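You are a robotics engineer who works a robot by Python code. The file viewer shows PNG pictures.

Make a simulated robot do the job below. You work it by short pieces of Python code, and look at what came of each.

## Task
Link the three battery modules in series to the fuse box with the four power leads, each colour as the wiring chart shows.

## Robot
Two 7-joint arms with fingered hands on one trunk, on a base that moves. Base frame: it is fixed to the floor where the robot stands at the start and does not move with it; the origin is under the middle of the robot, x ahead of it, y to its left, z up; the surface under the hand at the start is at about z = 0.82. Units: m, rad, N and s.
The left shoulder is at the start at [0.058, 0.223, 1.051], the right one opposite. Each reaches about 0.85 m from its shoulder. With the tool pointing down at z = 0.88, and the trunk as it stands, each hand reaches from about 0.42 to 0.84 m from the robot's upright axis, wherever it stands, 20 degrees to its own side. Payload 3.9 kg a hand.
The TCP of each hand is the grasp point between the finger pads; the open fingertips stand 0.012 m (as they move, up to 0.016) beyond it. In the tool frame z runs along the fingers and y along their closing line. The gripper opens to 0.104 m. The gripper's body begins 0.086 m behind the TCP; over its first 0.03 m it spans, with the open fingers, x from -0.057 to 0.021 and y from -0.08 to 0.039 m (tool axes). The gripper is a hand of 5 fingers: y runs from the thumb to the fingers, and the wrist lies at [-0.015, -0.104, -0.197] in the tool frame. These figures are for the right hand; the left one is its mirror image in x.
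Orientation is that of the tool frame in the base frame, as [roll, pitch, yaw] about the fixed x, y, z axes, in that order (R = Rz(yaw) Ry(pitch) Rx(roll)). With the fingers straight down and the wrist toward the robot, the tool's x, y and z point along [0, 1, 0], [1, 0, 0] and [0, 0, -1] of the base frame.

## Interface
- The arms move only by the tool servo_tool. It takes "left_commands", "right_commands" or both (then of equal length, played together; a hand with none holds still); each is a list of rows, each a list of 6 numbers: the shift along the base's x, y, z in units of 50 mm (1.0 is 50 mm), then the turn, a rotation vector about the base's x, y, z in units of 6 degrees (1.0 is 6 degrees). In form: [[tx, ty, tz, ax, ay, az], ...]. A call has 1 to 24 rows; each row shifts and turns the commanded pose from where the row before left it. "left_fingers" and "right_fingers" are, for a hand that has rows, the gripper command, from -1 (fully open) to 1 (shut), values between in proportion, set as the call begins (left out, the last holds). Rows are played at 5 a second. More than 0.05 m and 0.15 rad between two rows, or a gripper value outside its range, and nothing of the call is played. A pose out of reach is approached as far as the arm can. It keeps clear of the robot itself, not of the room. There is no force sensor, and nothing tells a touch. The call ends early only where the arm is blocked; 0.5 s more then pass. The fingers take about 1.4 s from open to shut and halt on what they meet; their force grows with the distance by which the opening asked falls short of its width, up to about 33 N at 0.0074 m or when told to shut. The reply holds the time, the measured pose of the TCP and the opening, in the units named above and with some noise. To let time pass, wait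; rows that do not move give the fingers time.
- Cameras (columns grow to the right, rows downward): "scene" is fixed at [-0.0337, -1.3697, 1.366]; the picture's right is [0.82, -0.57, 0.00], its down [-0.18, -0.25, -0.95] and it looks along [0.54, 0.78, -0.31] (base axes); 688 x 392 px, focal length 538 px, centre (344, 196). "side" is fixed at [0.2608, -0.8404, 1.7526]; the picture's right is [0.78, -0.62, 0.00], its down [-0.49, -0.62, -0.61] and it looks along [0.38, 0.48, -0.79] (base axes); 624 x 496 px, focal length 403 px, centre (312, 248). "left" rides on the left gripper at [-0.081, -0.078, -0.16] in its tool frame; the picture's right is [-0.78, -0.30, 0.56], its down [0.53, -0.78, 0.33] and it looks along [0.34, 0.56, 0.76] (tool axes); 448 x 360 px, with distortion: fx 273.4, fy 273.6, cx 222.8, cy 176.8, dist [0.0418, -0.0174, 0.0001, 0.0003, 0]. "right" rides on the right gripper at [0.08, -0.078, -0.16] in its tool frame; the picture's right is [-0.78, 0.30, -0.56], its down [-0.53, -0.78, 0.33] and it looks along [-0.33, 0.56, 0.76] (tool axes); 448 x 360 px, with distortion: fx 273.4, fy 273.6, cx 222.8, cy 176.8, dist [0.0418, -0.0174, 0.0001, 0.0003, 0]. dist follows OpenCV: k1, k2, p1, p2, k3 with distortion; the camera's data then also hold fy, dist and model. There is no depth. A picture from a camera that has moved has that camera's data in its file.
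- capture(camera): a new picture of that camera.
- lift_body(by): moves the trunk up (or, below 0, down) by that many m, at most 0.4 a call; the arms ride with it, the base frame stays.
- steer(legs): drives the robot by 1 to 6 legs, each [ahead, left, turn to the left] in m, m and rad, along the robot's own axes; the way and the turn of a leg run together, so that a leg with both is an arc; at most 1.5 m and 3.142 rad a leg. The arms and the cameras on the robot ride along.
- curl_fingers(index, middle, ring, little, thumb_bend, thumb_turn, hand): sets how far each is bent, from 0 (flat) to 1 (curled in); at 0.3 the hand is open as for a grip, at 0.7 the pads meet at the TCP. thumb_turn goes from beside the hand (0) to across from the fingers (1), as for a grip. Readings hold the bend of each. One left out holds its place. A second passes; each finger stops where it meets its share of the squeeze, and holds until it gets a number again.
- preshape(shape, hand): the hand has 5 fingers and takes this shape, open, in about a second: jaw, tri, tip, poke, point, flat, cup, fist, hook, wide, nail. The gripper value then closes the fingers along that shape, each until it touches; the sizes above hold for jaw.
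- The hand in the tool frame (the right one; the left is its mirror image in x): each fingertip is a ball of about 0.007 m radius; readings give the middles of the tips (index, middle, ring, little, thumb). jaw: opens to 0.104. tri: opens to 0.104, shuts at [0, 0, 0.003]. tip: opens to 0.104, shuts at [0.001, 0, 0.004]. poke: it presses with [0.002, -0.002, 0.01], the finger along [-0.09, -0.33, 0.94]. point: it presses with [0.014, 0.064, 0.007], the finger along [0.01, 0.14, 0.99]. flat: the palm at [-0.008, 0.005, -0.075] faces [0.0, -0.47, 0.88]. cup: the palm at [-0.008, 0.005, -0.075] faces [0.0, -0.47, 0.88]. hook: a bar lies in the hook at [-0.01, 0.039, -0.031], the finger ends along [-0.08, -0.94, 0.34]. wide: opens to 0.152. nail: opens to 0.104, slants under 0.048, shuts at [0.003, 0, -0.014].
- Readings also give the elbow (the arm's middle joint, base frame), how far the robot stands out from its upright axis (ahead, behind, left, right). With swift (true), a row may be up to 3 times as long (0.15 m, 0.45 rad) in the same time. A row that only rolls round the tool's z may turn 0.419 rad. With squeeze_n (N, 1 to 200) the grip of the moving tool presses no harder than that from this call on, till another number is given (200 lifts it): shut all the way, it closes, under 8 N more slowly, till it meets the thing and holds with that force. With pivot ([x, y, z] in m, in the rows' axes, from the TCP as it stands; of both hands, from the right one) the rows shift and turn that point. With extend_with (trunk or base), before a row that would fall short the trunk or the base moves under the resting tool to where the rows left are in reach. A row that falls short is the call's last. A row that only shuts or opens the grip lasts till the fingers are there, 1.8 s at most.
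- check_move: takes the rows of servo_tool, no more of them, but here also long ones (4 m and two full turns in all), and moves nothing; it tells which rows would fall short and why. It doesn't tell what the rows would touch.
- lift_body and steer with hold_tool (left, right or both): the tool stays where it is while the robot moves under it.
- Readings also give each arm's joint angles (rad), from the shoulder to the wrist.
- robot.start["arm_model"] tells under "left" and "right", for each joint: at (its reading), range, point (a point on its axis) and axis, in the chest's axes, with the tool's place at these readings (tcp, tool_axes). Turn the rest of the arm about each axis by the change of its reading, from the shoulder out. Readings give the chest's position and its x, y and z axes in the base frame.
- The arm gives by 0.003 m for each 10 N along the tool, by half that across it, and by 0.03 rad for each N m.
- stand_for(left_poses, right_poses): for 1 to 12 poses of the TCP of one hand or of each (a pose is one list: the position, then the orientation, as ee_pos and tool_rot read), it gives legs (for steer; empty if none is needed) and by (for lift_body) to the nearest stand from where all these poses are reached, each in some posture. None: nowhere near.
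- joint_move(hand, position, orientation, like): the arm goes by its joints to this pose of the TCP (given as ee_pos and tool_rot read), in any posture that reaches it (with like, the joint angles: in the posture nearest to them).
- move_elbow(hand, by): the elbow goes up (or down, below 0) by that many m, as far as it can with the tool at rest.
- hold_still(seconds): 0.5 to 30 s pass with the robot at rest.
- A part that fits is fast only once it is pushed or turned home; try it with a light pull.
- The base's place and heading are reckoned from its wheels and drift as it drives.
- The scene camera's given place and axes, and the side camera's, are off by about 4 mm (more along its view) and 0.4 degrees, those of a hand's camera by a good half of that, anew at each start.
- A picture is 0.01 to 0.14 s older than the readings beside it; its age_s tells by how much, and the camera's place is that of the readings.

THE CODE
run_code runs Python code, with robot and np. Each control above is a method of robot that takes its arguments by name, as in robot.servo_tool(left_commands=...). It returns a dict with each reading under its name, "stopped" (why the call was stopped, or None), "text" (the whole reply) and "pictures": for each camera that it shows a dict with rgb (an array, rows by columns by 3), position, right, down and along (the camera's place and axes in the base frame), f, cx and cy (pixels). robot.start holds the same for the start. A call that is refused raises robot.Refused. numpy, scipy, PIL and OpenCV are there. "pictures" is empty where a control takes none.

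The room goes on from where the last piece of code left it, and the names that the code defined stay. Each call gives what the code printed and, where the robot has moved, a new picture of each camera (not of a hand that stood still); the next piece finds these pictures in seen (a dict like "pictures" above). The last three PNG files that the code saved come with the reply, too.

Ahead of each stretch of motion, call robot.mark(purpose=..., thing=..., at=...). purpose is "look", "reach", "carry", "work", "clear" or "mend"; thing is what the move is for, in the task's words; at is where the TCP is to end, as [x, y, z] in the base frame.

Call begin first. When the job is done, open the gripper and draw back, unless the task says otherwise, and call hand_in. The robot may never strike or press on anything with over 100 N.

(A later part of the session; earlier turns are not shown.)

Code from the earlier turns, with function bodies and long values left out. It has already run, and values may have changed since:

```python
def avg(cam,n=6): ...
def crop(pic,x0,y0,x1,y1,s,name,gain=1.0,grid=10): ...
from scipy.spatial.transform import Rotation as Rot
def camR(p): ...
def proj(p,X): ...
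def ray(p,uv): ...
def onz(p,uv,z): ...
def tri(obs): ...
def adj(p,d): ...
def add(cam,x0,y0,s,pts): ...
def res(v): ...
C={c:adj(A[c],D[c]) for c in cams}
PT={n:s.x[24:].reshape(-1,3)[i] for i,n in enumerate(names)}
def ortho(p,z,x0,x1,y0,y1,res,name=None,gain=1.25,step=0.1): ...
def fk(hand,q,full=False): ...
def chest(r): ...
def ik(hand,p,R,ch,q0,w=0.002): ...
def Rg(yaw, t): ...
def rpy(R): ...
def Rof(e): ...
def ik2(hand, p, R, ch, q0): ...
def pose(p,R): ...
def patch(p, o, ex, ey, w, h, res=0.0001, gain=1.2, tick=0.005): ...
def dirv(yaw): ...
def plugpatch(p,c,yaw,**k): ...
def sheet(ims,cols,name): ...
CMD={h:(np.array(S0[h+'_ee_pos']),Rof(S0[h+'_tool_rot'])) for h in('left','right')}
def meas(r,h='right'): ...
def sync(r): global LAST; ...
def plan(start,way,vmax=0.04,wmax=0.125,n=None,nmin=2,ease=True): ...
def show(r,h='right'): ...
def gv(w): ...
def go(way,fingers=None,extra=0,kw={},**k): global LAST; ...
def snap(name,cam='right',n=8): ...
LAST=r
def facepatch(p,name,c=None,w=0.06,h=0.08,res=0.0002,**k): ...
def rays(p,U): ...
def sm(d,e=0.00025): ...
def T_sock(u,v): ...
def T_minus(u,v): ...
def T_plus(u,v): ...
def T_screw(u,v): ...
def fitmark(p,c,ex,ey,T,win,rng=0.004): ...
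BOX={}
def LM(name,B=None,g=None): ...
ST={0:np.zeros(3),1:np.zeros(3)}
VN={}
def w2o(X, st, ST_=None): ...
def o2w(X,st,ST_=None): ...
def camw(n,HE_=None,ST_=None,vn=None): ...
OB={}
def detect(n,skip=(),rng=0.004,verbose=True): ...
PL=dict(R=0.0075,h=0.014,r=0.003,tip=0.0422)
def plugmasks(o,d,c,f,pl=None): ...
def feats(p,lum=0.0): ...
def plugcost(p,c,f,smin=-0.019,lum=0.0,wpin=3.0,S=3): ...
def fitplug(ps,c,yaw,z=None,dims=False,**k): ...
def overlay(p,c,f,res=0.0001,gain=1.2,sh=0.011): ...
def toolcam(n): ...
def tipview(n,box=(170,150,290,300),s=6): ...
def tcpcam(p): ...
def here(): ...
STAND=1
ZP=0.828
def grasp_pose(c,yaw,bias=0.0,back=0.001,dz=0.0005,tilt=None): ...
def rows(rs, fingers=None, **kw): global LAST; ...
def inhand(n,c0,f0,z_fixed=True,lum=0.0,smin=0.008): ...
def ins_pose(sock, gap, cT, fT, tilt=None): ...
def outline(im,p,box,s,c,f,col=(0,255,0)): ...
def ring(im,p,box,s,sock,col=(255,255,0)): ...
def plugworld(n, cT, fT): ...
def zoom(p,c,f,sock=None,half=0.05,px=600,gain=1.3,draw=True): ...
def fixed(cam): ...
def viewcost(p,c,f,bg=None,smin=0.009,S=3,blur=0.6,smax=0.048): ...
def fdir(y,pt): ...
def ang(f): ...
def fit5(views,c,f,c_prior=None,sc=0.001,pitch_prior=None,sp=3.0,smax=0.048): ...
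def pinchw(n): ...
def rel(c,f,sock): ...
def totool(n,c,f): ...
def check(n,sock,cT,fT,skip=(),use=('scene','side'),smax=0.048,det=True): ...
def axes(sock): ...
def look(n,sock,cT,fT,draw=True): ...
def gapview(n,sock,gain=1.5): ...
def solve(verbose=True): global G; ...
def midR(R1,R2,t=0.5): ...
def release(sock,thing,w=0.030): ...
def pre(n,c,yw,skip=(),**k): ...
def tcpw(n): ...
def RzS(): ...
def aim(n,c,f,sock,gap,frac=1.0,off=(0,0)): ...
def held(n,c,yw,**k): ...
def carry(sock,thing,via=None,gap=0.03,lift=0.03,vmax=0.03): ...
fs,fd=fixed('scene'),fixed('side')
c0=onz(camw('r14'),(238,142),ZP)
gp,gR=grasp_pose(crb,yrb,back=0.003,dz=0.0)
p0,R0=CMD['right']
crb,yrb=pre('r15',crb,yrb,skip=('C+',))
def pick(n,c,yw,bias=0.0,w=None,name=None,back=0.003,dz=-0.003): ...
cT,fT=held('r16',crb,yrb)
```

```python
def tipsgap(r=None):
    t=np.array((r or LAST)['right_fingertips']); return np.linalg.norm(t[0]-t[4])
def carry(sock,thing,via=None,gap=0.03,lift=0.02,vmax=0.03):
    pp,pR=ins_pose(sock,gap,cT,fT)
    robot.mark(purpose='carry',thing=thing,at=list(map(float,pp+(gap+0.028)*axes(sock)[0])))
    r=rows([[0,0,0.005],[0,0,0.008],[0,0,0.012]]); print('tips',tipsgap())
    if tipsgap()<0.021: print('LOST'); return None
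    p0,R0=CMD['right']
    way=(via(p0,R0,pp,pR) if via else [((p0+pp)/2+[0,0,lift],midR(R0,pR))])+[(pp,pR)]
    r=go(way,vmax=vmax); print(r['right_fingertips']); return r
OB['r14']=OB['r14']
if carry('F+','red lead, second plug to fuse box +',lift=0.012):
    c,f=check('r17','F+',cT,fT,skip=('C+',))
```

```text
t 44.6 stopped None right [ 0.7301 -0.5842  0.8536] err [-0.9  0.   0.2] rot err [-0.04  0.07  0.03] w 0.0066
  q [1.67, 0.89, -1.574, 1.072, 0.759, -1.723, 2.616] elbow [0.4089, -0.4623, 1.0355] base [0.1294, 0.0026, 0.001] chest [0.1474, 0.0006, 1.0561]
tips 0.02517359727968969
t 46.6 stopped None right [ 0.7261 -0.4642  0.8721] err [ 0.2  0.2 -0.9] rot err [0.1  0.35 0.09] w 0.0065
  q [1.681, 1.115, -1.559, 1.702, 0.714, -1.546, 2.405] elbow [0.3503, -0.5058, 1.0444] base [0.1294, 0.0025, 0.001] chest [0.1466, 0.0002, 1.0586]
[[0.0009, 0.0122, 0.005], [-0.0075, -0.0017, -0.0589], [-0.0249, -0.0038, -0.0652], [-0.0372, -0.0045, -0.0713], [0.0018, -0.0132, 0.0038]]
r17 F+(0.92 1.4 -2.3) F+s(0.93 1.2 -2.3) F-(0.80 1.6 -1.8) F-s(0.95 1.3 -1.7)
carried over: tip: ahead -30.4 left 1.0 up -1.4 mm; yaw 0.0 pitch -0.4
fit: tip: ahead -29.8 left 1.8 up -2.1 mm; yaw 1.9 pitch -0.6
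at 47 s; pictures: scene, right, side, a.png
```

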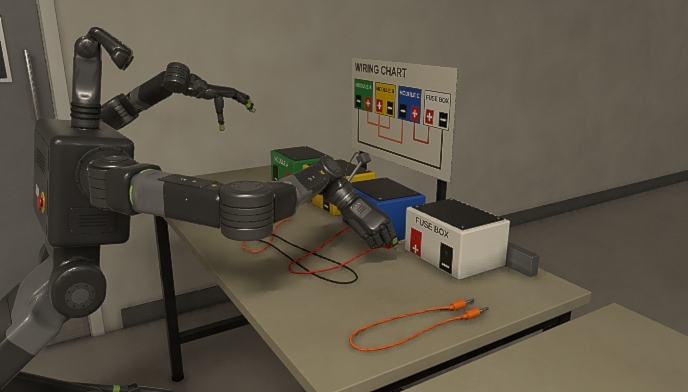

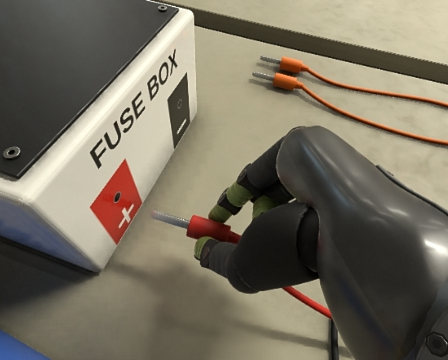

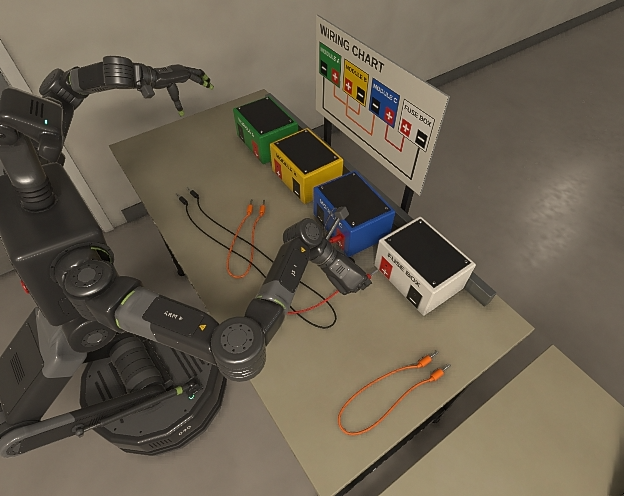

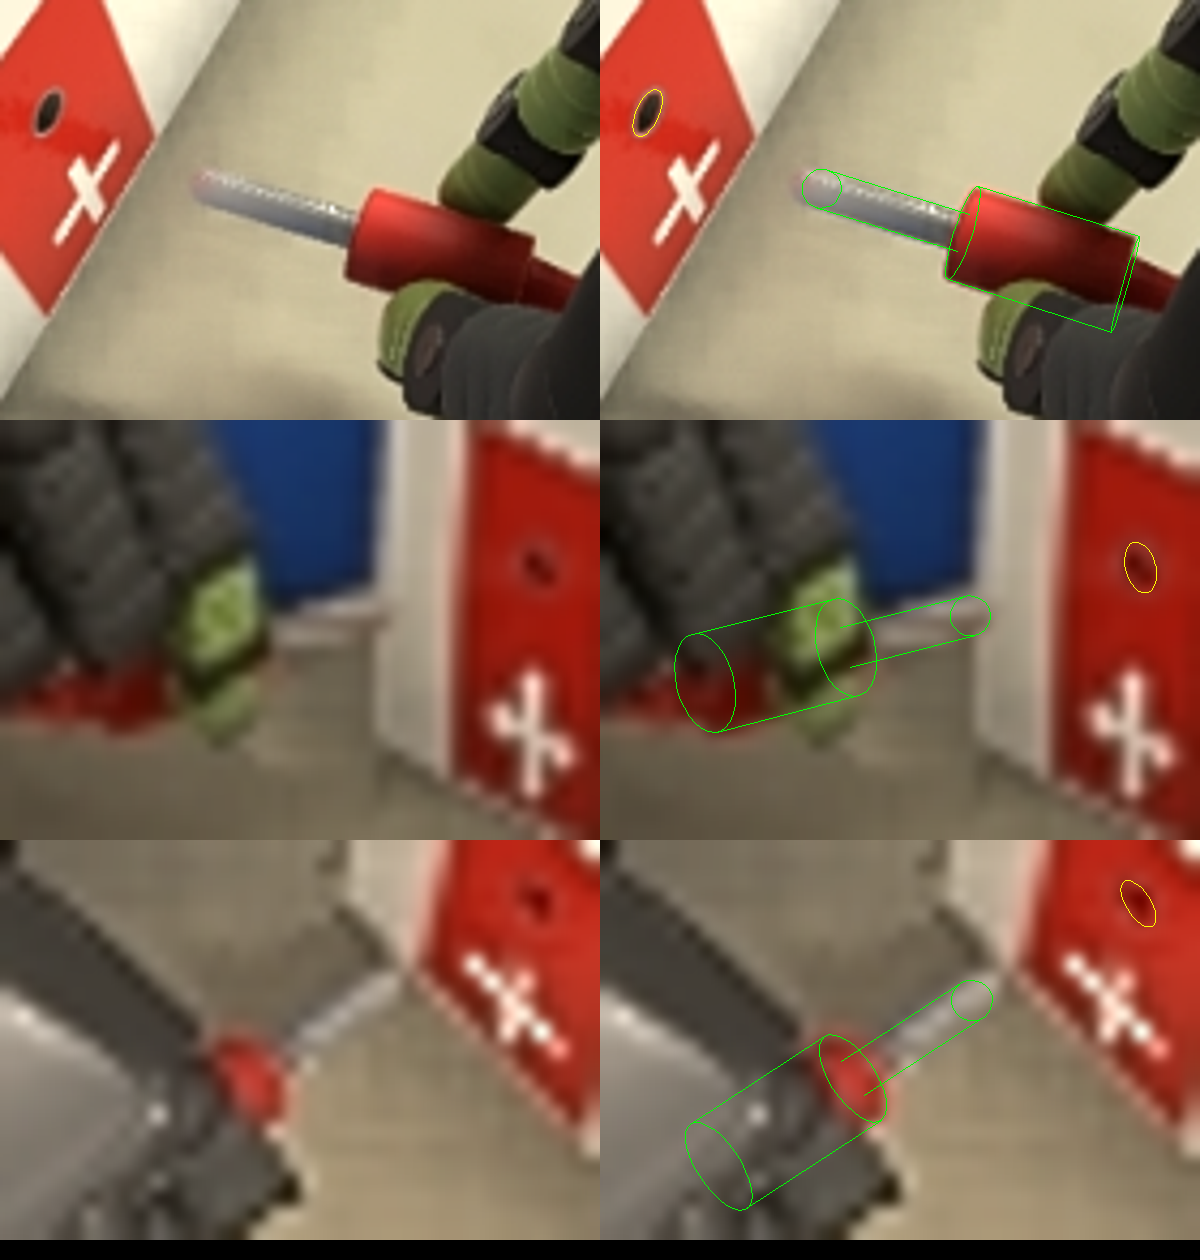

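```python
PL['tip']=0.0432
cT,fT=totool('r17',c,f)
r=go([aim('r17',c,f,'F+',0.004,frac=0.7)],vmax=0.015)
def near(n,sock,skip):
    p=snap(n); p['stand']=STAND; VN[n]=np.zeros(6); detect(n,skip=skip)
    if OB[n]: solve(False)
    fx={k:fixed(k) for k in('scene','side')}
    c,f=plugworld(n,cT,fT); print('carried over:',rel(c,f,sock))
    c2,f2=fit5([(camw(n),None,0.009)],c,f,sc=0.0007,sp=1,smax=0.036); print('hand view fit:',rel(c2,f2,sock))
    sheet([zoom(camw(n),c,f,sock,draw=False),zoom(camw(n),c,f,sock)]+[zoom(fx[k],c,f,sock,draw=dr) for k in fx for dr in(False,True)],2,'a.png')
    return c,f
c,f=near('r18','F+',('C+','F+'))
```

```text
t 47.8 stopped None right [ 0.7525 -0.4658  0.8754] err [1.6 0.9 0.6] rot err [-0.3  -0.02  0.14] w 0.0065
  q [1.71, 1.045, -1.59, 1.59, 0.716, -1.525, 2.402] elbow [0.3687, -0.4947, 1.0436] base [0.1294, 0.0025, 0.001] chest [0.1464, 0.0002, 1.0574]
r18 F-(0.72 2.3 -2.1) F-s(0.93 2.3 -1.9) FFL(0.76 -1.0 -0.2)
carried over: tip: ahead -3.1 left 0.4 up 0.4 mm; yaw 0.6 pitch 0.0
hand view fit: tip: ahead -3.0 left 0.7 up -0.1 mm; yaw 1.3 pitch -0.2
at 48 s; pictures: scene, right, side, a.png
```

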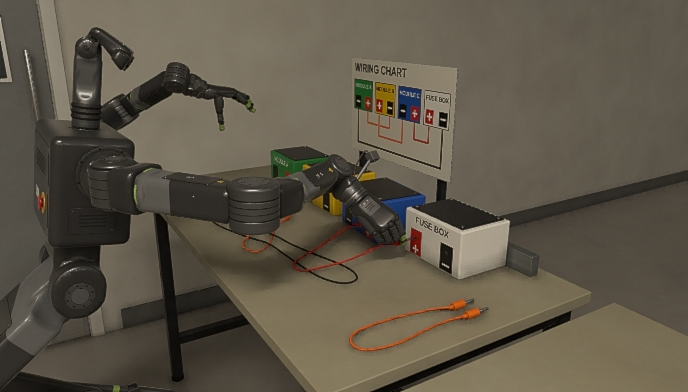

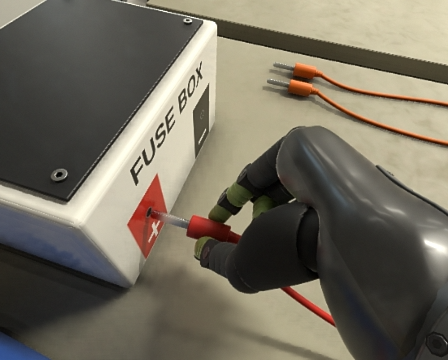

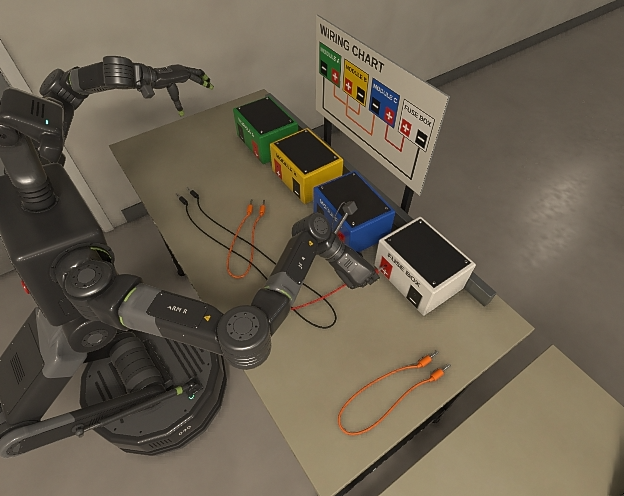

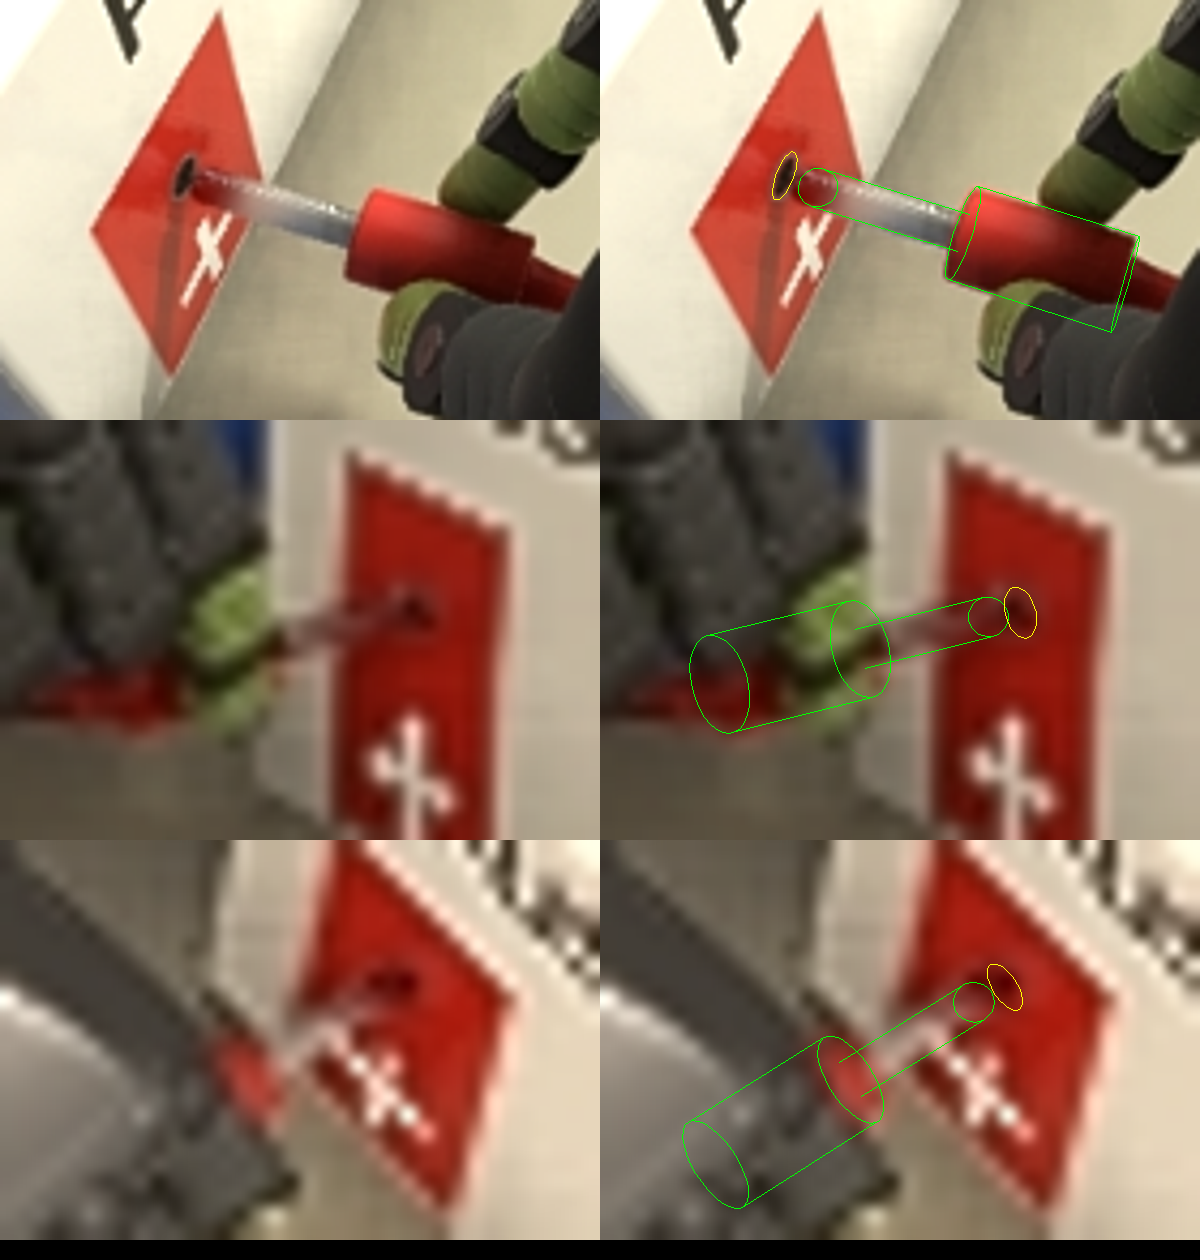

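```python
def push1(sock,thing,c,f,corr=None,depth=0.013):
    Fw,Lf,Up=axes(sock); yw=BOX[sock[0]][2]; d=c+PL['tip']*f-LM(sock); a=d@dirv(yw)
    l,u=(-(d@dirv(yw+90)),-d[2]) if corr is None else corr
    robot.mark(purpose='work',thing=thing,at=list(map(float,CMD['right'][0]+(0.03-a)*Fw)))
    L=depth-a-0.002; global HOME; HOME=CMD['right'][0]+(0.0292-a)*Fw+l*Lf+u*Up
    r=rows([0.002*Fw+l*Lf+u*Up]+[L/4*Fw]*4); print(r['right_fingertips'][0],r['right_fingertips'][4])
def push2(sock,n,over=0.0065,sq=22):
    Fw,Lf,Up=axes(sock); L=(HOME-CMD['right'][0])@Fw
    r=rows([L/4*Fw]*4+[over*0.4*Fw,over*0.35*Fw,over*0.25*Fw,0*Fw],fingers=1.0,squeeze_n=sq); print(r['right_fingertips'][0],r['right_fingertips'][4])
    p=snap(n); p['stand']=STAND; VN[n]=np.zeros(6); gapview(n,sock).save('a.png')
push1('F+','red plug into fuse box +',c,f)
look('r19','F+',cT,fT)
```

```text
t 49.3 stopped None right [ 0.7662 -0.4671  0.8738] err [-0.8  1.  -0.5] rot err [-0.29  0.09  0.14] w 0.0072
  q [1.705, 1.007, -1.583, 1.52, 0.716, -1.503, 2.379] elbow [0.3765, -0.4908, 1.0433] base [0.1293, 0.0026, 0.001] chest [0.1459, 0.0003, 1.0574]
[0.0007, 0.0122, 0.0036] [0.0027, -0.0137, 0.0046]
if no slip: tip: ahead 11.2 left -0.3 up 0.9 mm; yaw 0.7 pitch 0.0
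at 49 s; pictures: scene, right, side, a.png
```

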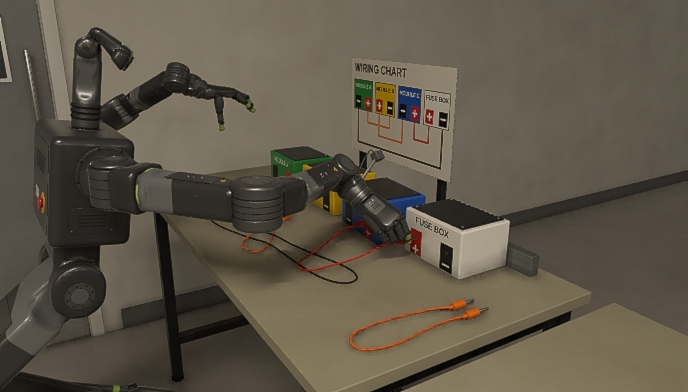

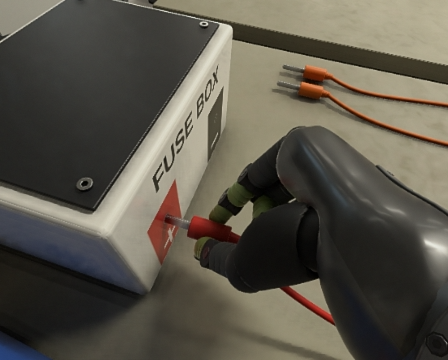

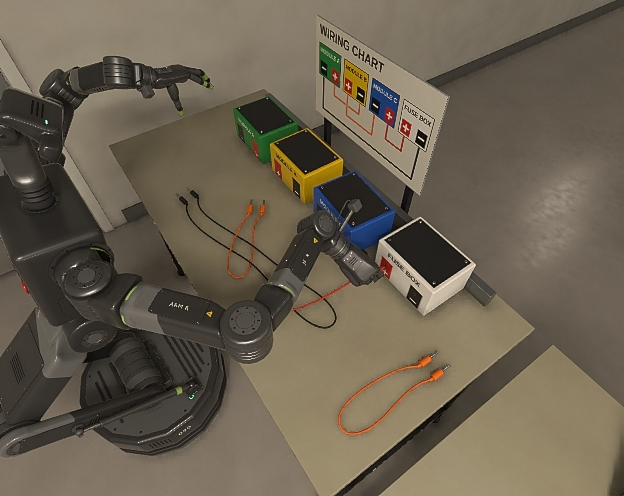

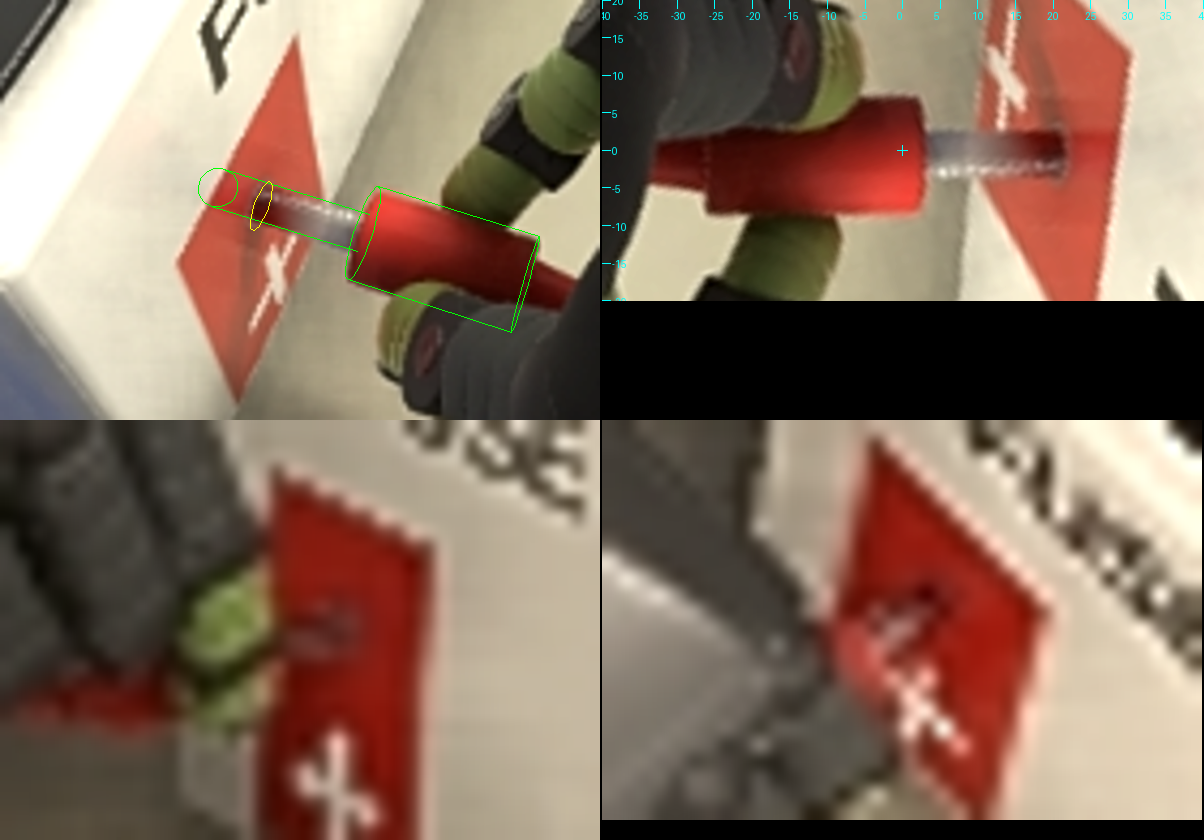

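```python
push2('F+','r20',over=0.0075)
```

```text
t 51.1 stopped None right [ 0.7861 -0.4681  0.8756] err [-4.5  1.4  1.3] rot err [-0.18  0.43 -0.09] w 0.0061
  q [1.7, 0.942, -1.571, 1.407, 0.719, -1.477, 2.339] elbow [0.3961, -0.4771, 1.0416] base [0.1294, 0.0025, 0.001] chest [0.1454, 0.0013, 1.0586]
[0.0003, 0.0115, 0.0042] [0.0011, -0.0118, 0.0024]
at 51 s; pictures: scene, right, side, a.png
```

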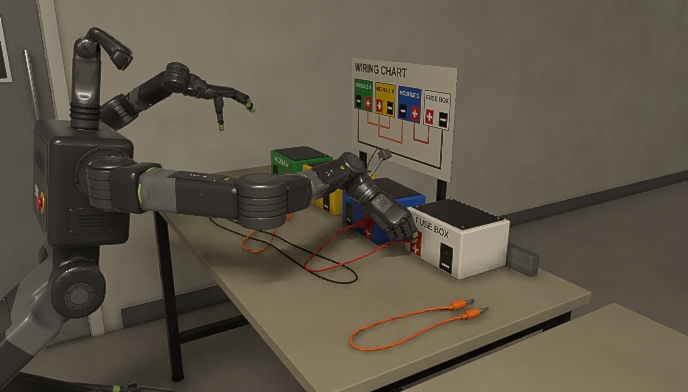

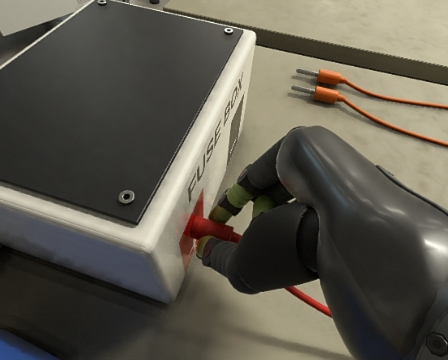

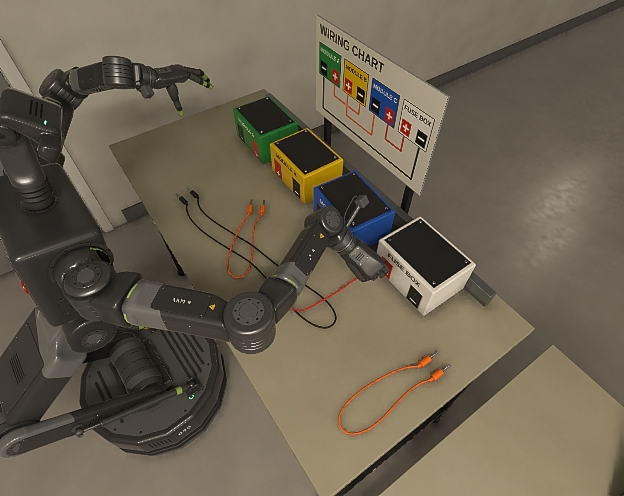

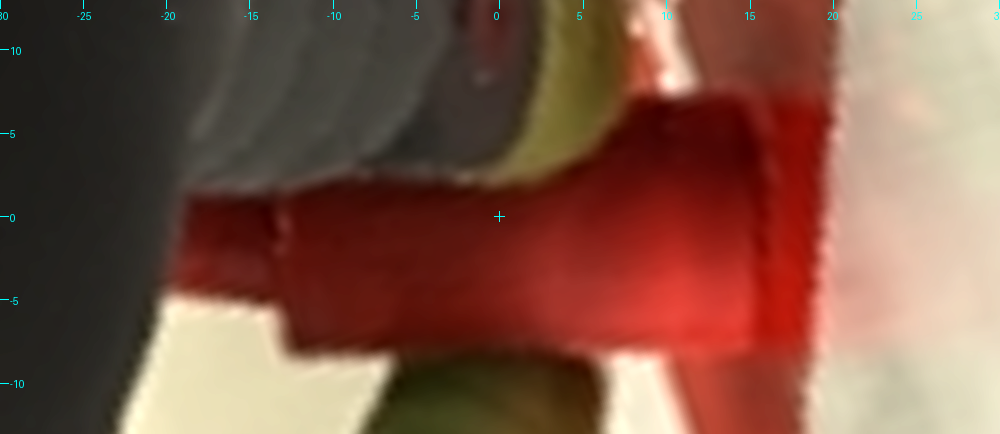

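```python
def pull(sock,n,n0,L=0.0085):
    Fw,Lf,Up=axes(sock)
    r=rows([-L/3*Fw]*3,fingers=1.0,squeeze_n=6); print(r['right_fingertips'][0],r['right_fingertips'][4])
    p=snap(n); p['stand']=STAND; VN[n]=np.zeros(6); sheet([gapview(n0,sock),gapview(n,sock)],1,'a.png')
pull('F+','r21','r20',0.009)
```

```text
t 52.2 stopped None right [ 0.783  -0.4671  0.8741] err [ 1.4  1.9 -0.2] rot err [-0.16 -0.14  0.23] w 0.0073
  q [1.696, 0.965, -1.566, 1.447, 0.71, -1.482, 2.353] elbow [0.3887, -0.4774, 1.0449] base [0.1296, 0.0025, 0.001] chest [0.1482, -0.0006, 1.0567]
[0.0016, 0.0129, 0.0038] [0.0046, -0.0142, 0.0045]
at 52 s; pictures: scene, right, side, a.png
```

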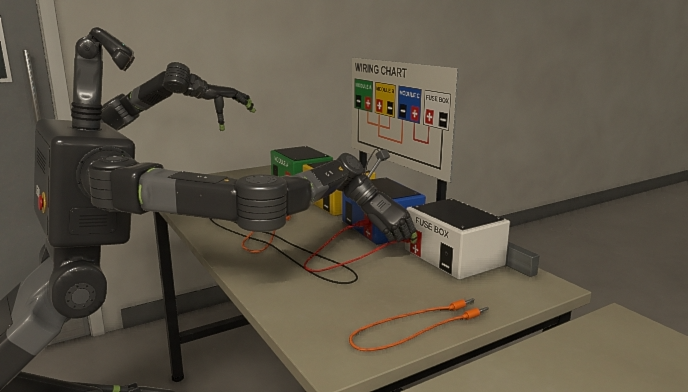

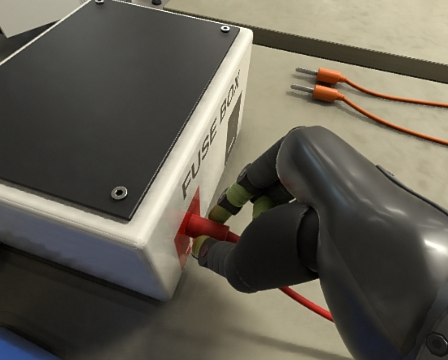

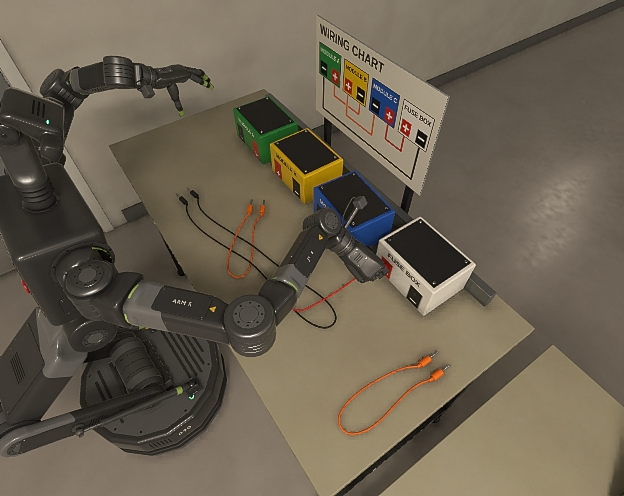

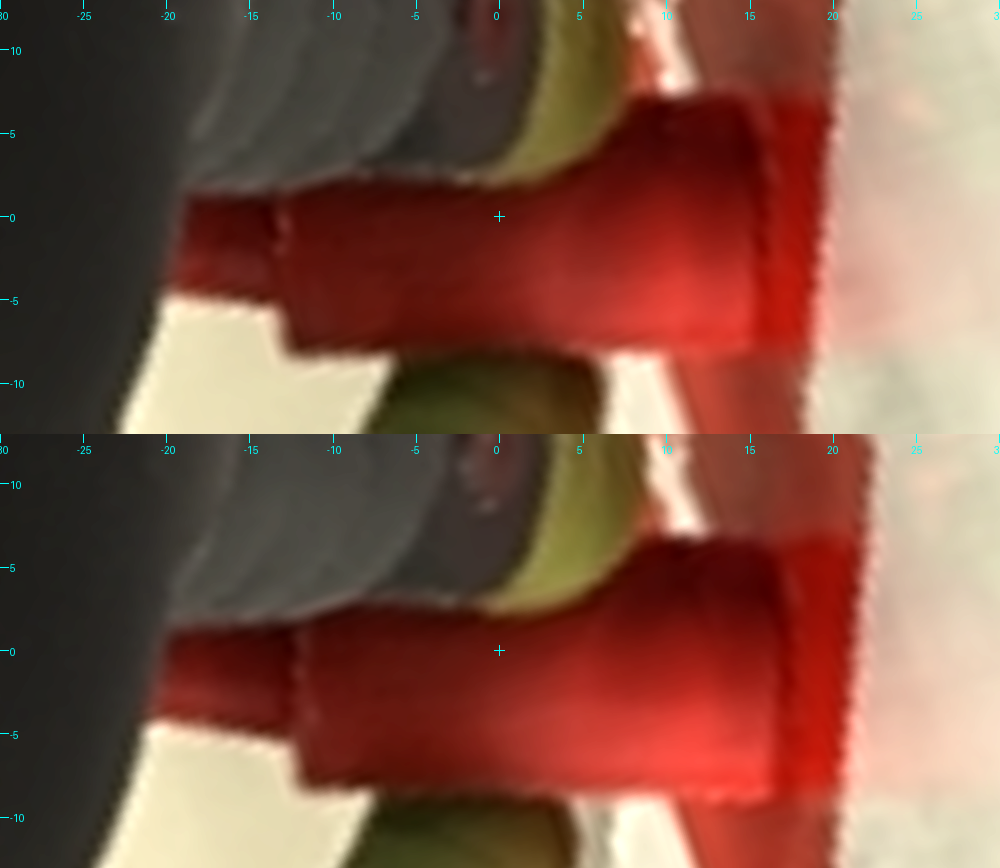

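```python
release('F+','red plug in fuse box +')
co1a,yo1a=np.array([0.6469,-0.0322,ZP]),49.4
fs,fd=fixed('scene'),fixed('side')
B2=np.array([0.11,0.43,0]); B1=np.array([0.1295,0.0025,0])
gp,gR=grasp_pose(co1a,yo1a,back=0.003,dz=0)
robot.mark(purpose='reach',thing='left orange lead, first plug',at=list(map(float,gp)))
p0,R0=CMD['right']
rr,er=plan(CMD['right'],[(p0+[-0.035,0,0.035],midR(R0,gR,0.2)),(gp-(B2-B1)+[-0.01,0,0.11],gR)])
lr,el=plan(CMD['left'],[(CMD['left'][0]+[0.13,-0.05,0.0],None)],n=len(rr))
print(robot.check_move(right_commands=rr,left_commands=lr)['text'])
r=robot.servo_tool(right_commands=rr,left_commands=lr,right_fingers=gv(0.024)); LAST=r; CMD['right']=er; CMD['left']=el; show(r); show(r,'left'); print(r['stands out'])
p=snap('r22'); p['stand']=STAND
fs,fd=fixed('scene'),fixed('side')
crop(fs,290,180,480,310,6,'a.png',1.4); crop(fd,260,200,460,360,5.5,'b.png',1.3)
```

```text
t 54.6 stopped None right [ 0.7686 -0.4674  0.8956] err [-1.1  0.8 -0.7] rot err [-0.34 -0.02  0.22] w 0.0314
  q [1.752, 1.0, -1.578, 1.51, 0.74, -1.527, 2.344] elbow [0.3787, -0.4881, 1.0505] base [0.1294, 0.0025, 0.001] chest [0.1474, -0.0013, 1.0572]
every row is in reach
left fingertips at the last pose, as now bent (base frame): [[0.843, 0.176, 1.097], [0.844, 0.193, 1.097], [0.843, 0.21, 1.101], [0.832, 0.225, 1.117], [0.736, 0.181, 1.049]]
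right fingertips at the last pose, as now bent (base frame): [[0.67, -0.475, 0.938], [0.628, -0.484, 0.976], [0.614, -0.496, 0.974], [0.605, -0.505, 0.974], [0.636, -0.445, 0.939]]
t 57.4 stopped None right [ 0.6523 -0.4611  0.9403] err [ 0.   2.4 -1.1] rot err [0.03 0.08 0.  ] w 0.0257
  q [1.824, 1.58, -1.494, 1.871, 1.269, -0.969, 1.279] elbow [0.2023, -0.5475, 1.0542] base [0.1294, 0.0025, 0.001] chest [0.147, -0.0012, 1.0557]
t 57.4 stopped None left [0.7898 0.1816 1.0757] err [-1.6  0.9  2.3] rot err [ 0.13  0.01 -0.17] w 0.1037
  q [1.883, 0.698, -1.262, 1.651, 0.85, -1.306, 0.939] elbow [0.4427, 0.4236, 1.0943] base [0.1294, 0.0025, 0.001] chest [0.147, -0.0012, 1.0557]
[0.729, 0.424, 0.493, 0.611]
at 57 s; pictures: scene, right, left, side, a.png, b.png
```

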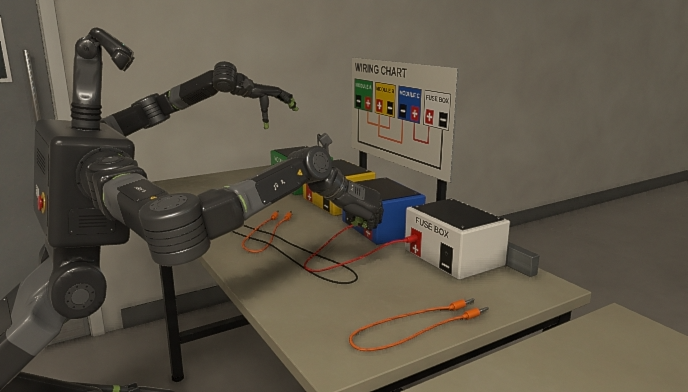

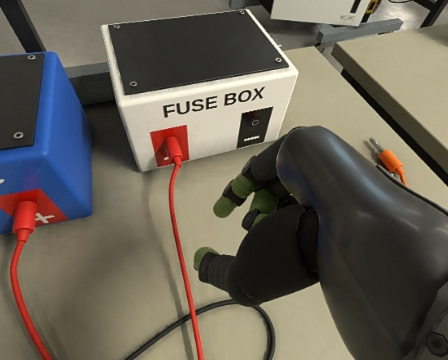

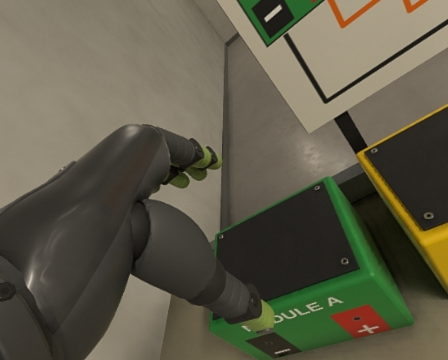

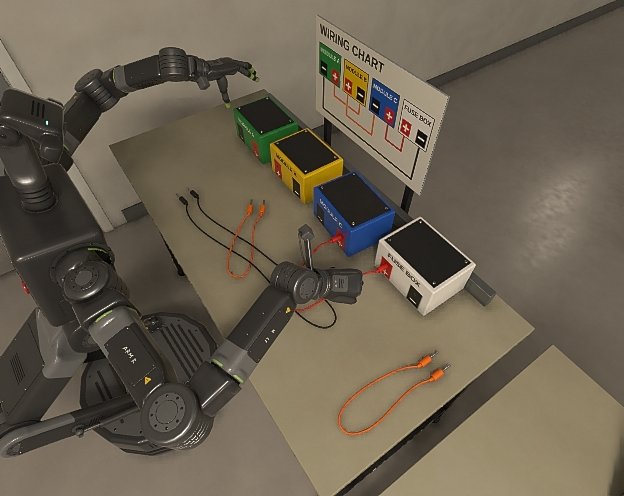

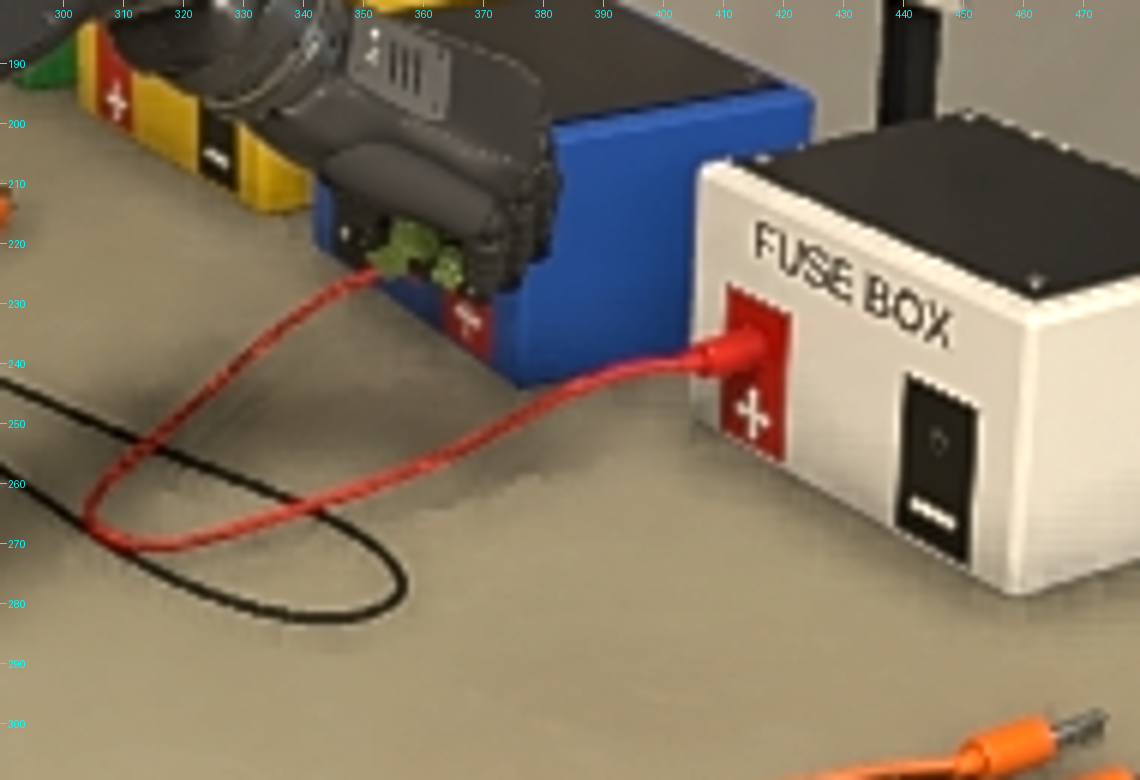

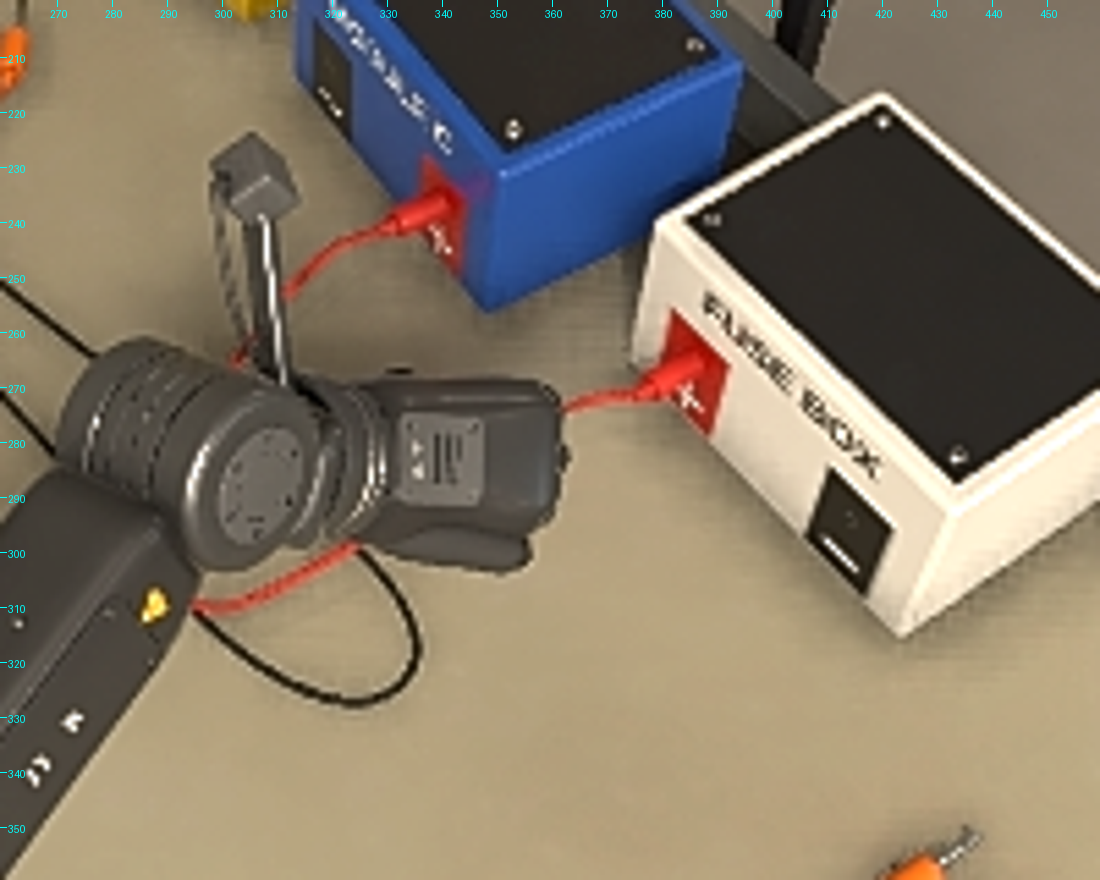

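```python
print(onz(C['scene'],(28,52),1.5), (lambda d: C['scene']['position']+d*(1.0-C['scene']['position'][1])/d[1])(ray(C['scene'],(28,52))))
def drive(dx,dy,new):
    global LAST,STAND
    b0=np.array(LAST['robot x, y, heading']); r=robot.steer(legs=[[dx,dy,0]]); LAST=r; b1=np.array(r['robot x, y, heading'])
    Rz=Rot.from_rotvec([0,0,b1[2]-b0[2]]).as_matrix()
    for h in CMD: CMD[h]=(Rz@(CMD[h][0]-np.r_[b0[:2],0])+np.r_[b1[:2],0],Rz@CMD[h][1])
    ST[new]=ST[STAND].copy(); STAND=new; show(r); print(r['stands out']); return r
detect('r22',skip=('C+','F+'))
r=drive(-0.02,0.425,2)
p=snap('r23'); p['stand']=2; detect('r23',skip=('C+','F+'),rng=0.008)
crop(p,0,0,448,360,2.5,'a.png',1.0,20)
```

```text
[-0.2967 -4.2775  1.5   ] [0.1775 1.     1.2628]
r22 F-(0.79 1.3 -2.0) F-s(0.96 1.2 -2.1) CFR(0.88 -1.9 -0.3) CBR(0.68 -1.9 -0.6) FFL(0.84 -1.9 -0.1) FFR(0.84 -1.4 -0.4)
t 60.2 stopped None right [ 0.6289 -0.0384  0.9396] err [-3.8  0.5 -1.8] rot err [ 0.17  0.15 -0.19] w 0.0257
  q [1.824, 1.58, -1.494, 1.871, 1.269, -0.969, 1.281] elbow [0.1828, -0.1238, 1.0535] base [0.1093, 0.4265, 0.002] chest [0.1249, 0.4248, 1.0566]
[0.728, 0.424, 0.492, 0.613]
r23 B+(0.97 -2.9 0.1) B+s(0.94 -2.7 -0.2) B-(0.86 -2.4 0.6) B-s(0.96 -2.4 0.2) C-(0.90 -1.9 0.1) C-s(0.94 -2.1 -0.1) BFL(0.84 0.4 3.1) BFR(0.87 1.3 2.1) CFL(0.75 1.1 1.2) CFR(0.57 1.9 -0.8) FFL(0.57 2.4 -1.7)
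at 60 s; pictures: scene, right, left, side, a.png
```

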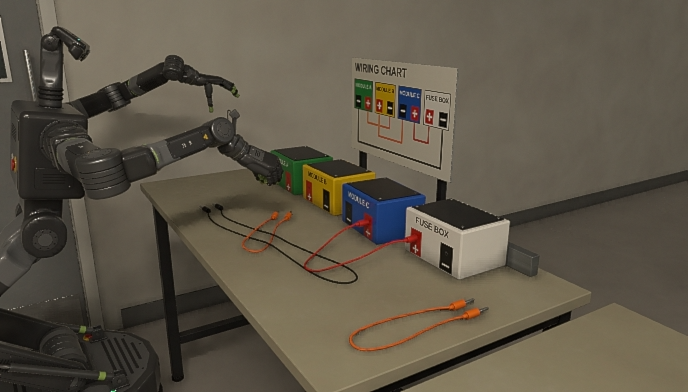

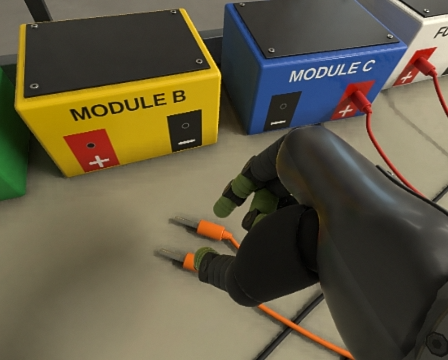

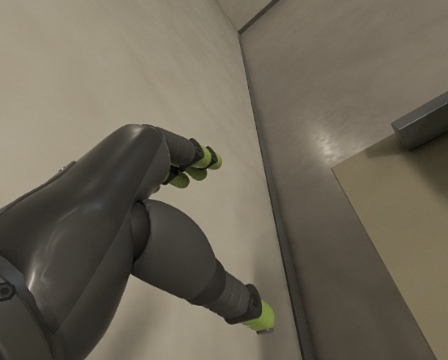

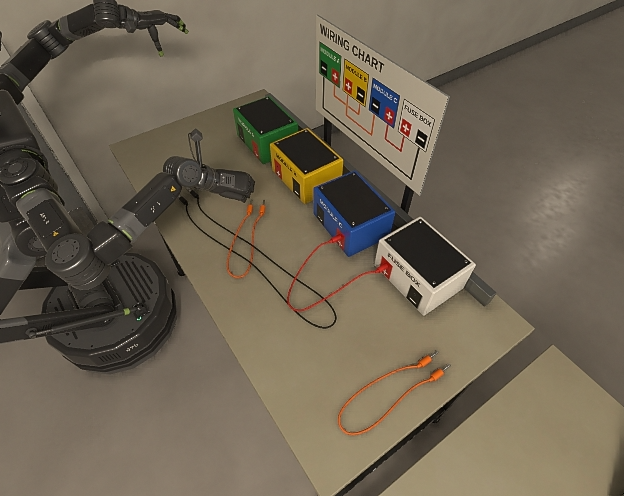

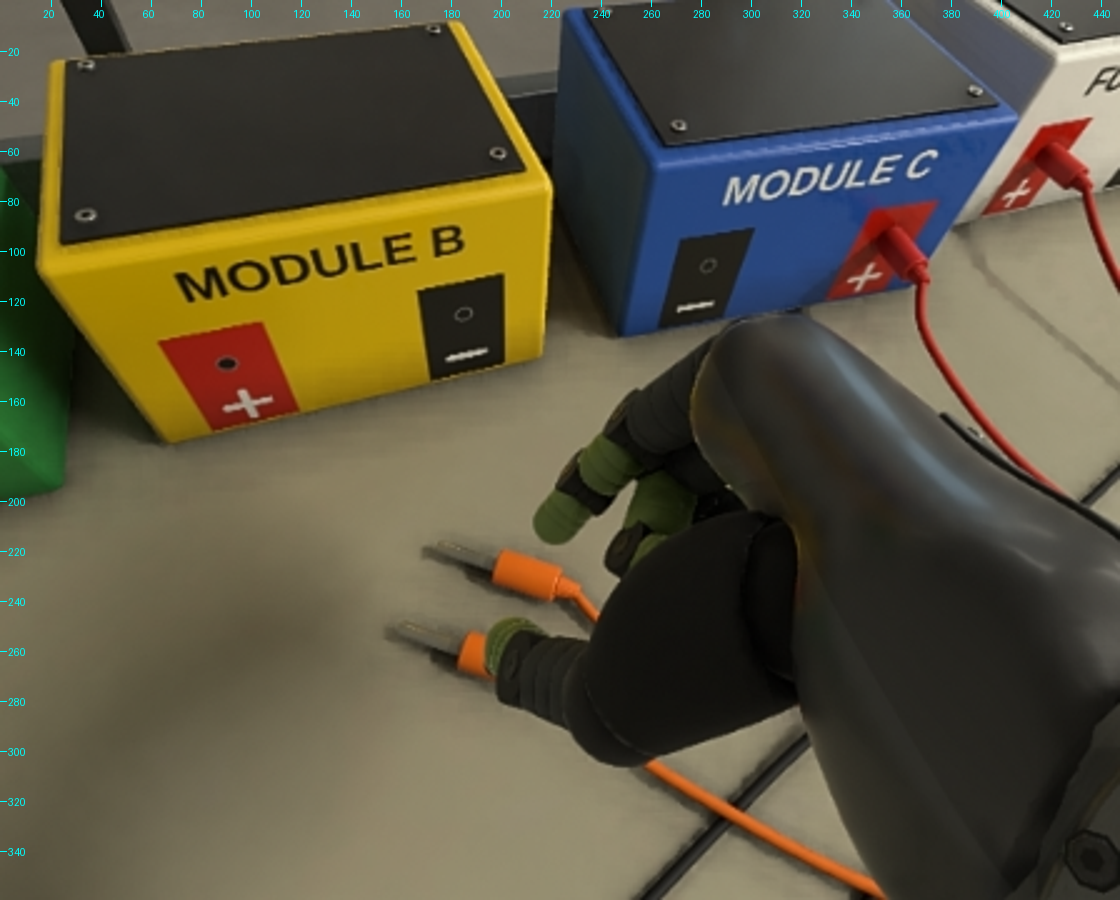

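```python
solve(False); print(ST,VN['r23'])
fs,fd=fixed('scene'),fixed('side')
co1a,yo1a=fitplug([camw('l0'),camw('l1'),fs,fd],co1a,yo1a,z=ZP,smin=-0.016); print(co1a,yo1a)
print(fitplug([camw('r23')],co1a,yo1a,z=ZP,smin=0.006))
co1b,yo1b=fitplug([camw('r23')],PT['o1b'],48,z=ZP,smin=-0.016); print(co1b,yo1b)
gp,gR=grasp_pose(co1a,yo1a,back=0.003,dz=0,bias=0.001)
CMD['right']=(w2o(tcpw('r23')[0],2)-[0,0.001,0],CMD['right'][1])
r=go([(gp+[0,0,0.028],gR)],vmax=0.03)
co1a,yo1a=pre('r24',co1a,yo1a,skip=('C+','F+'))
```

```text
{0: array([0., 0., 0.]), 1: array([-0.001 ,  0.0006,  0.0022]), 2: array([-0.0016,  0.0035,  0.0034])} [-0.      0.0005  0.0007 -0.0009 -0.0004  0.0003]
[ 0.6458 -0.0309  0.828 ] 48.959640996555514
(array([ 0.6447, -0.0298,  0.828 ]), np.float64(40.42810403192296))
[ 0.6753 -0.0571  0.828 ] 47.70148683002504
t 61.5 stopped None right [ 0.6408 -0.0288  0.8594] err [0.9 2.4 0. ] rot err [ 0.14  0.11 -0.17] w 0.0257
  q [1.665, 1.546, -1.59, 1.866, 1.086, -0.757, 1.445] elbow [0.1908, -0.1232, 1.0506] base [0.1093, 0.4267, 0.002] chest [0.1266, 0.4258, 1.0563]
r24 B+(0.97 -0.1 0.4) B+s(0.94 0.1 0.4) B-(0.86 -0.5 0.7) B-s(0.97 -0.5 0.6) C-(0.83 -0.9 0.5) C-s(0.97 -1.1 0.3)
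plug [ 0.6462 -0.0311  0.828 ] 51.023267381710596 shift [ 0.3482 -0.1624  0.    ]
at 62 s; pictures: scene, right, side, a.png
```

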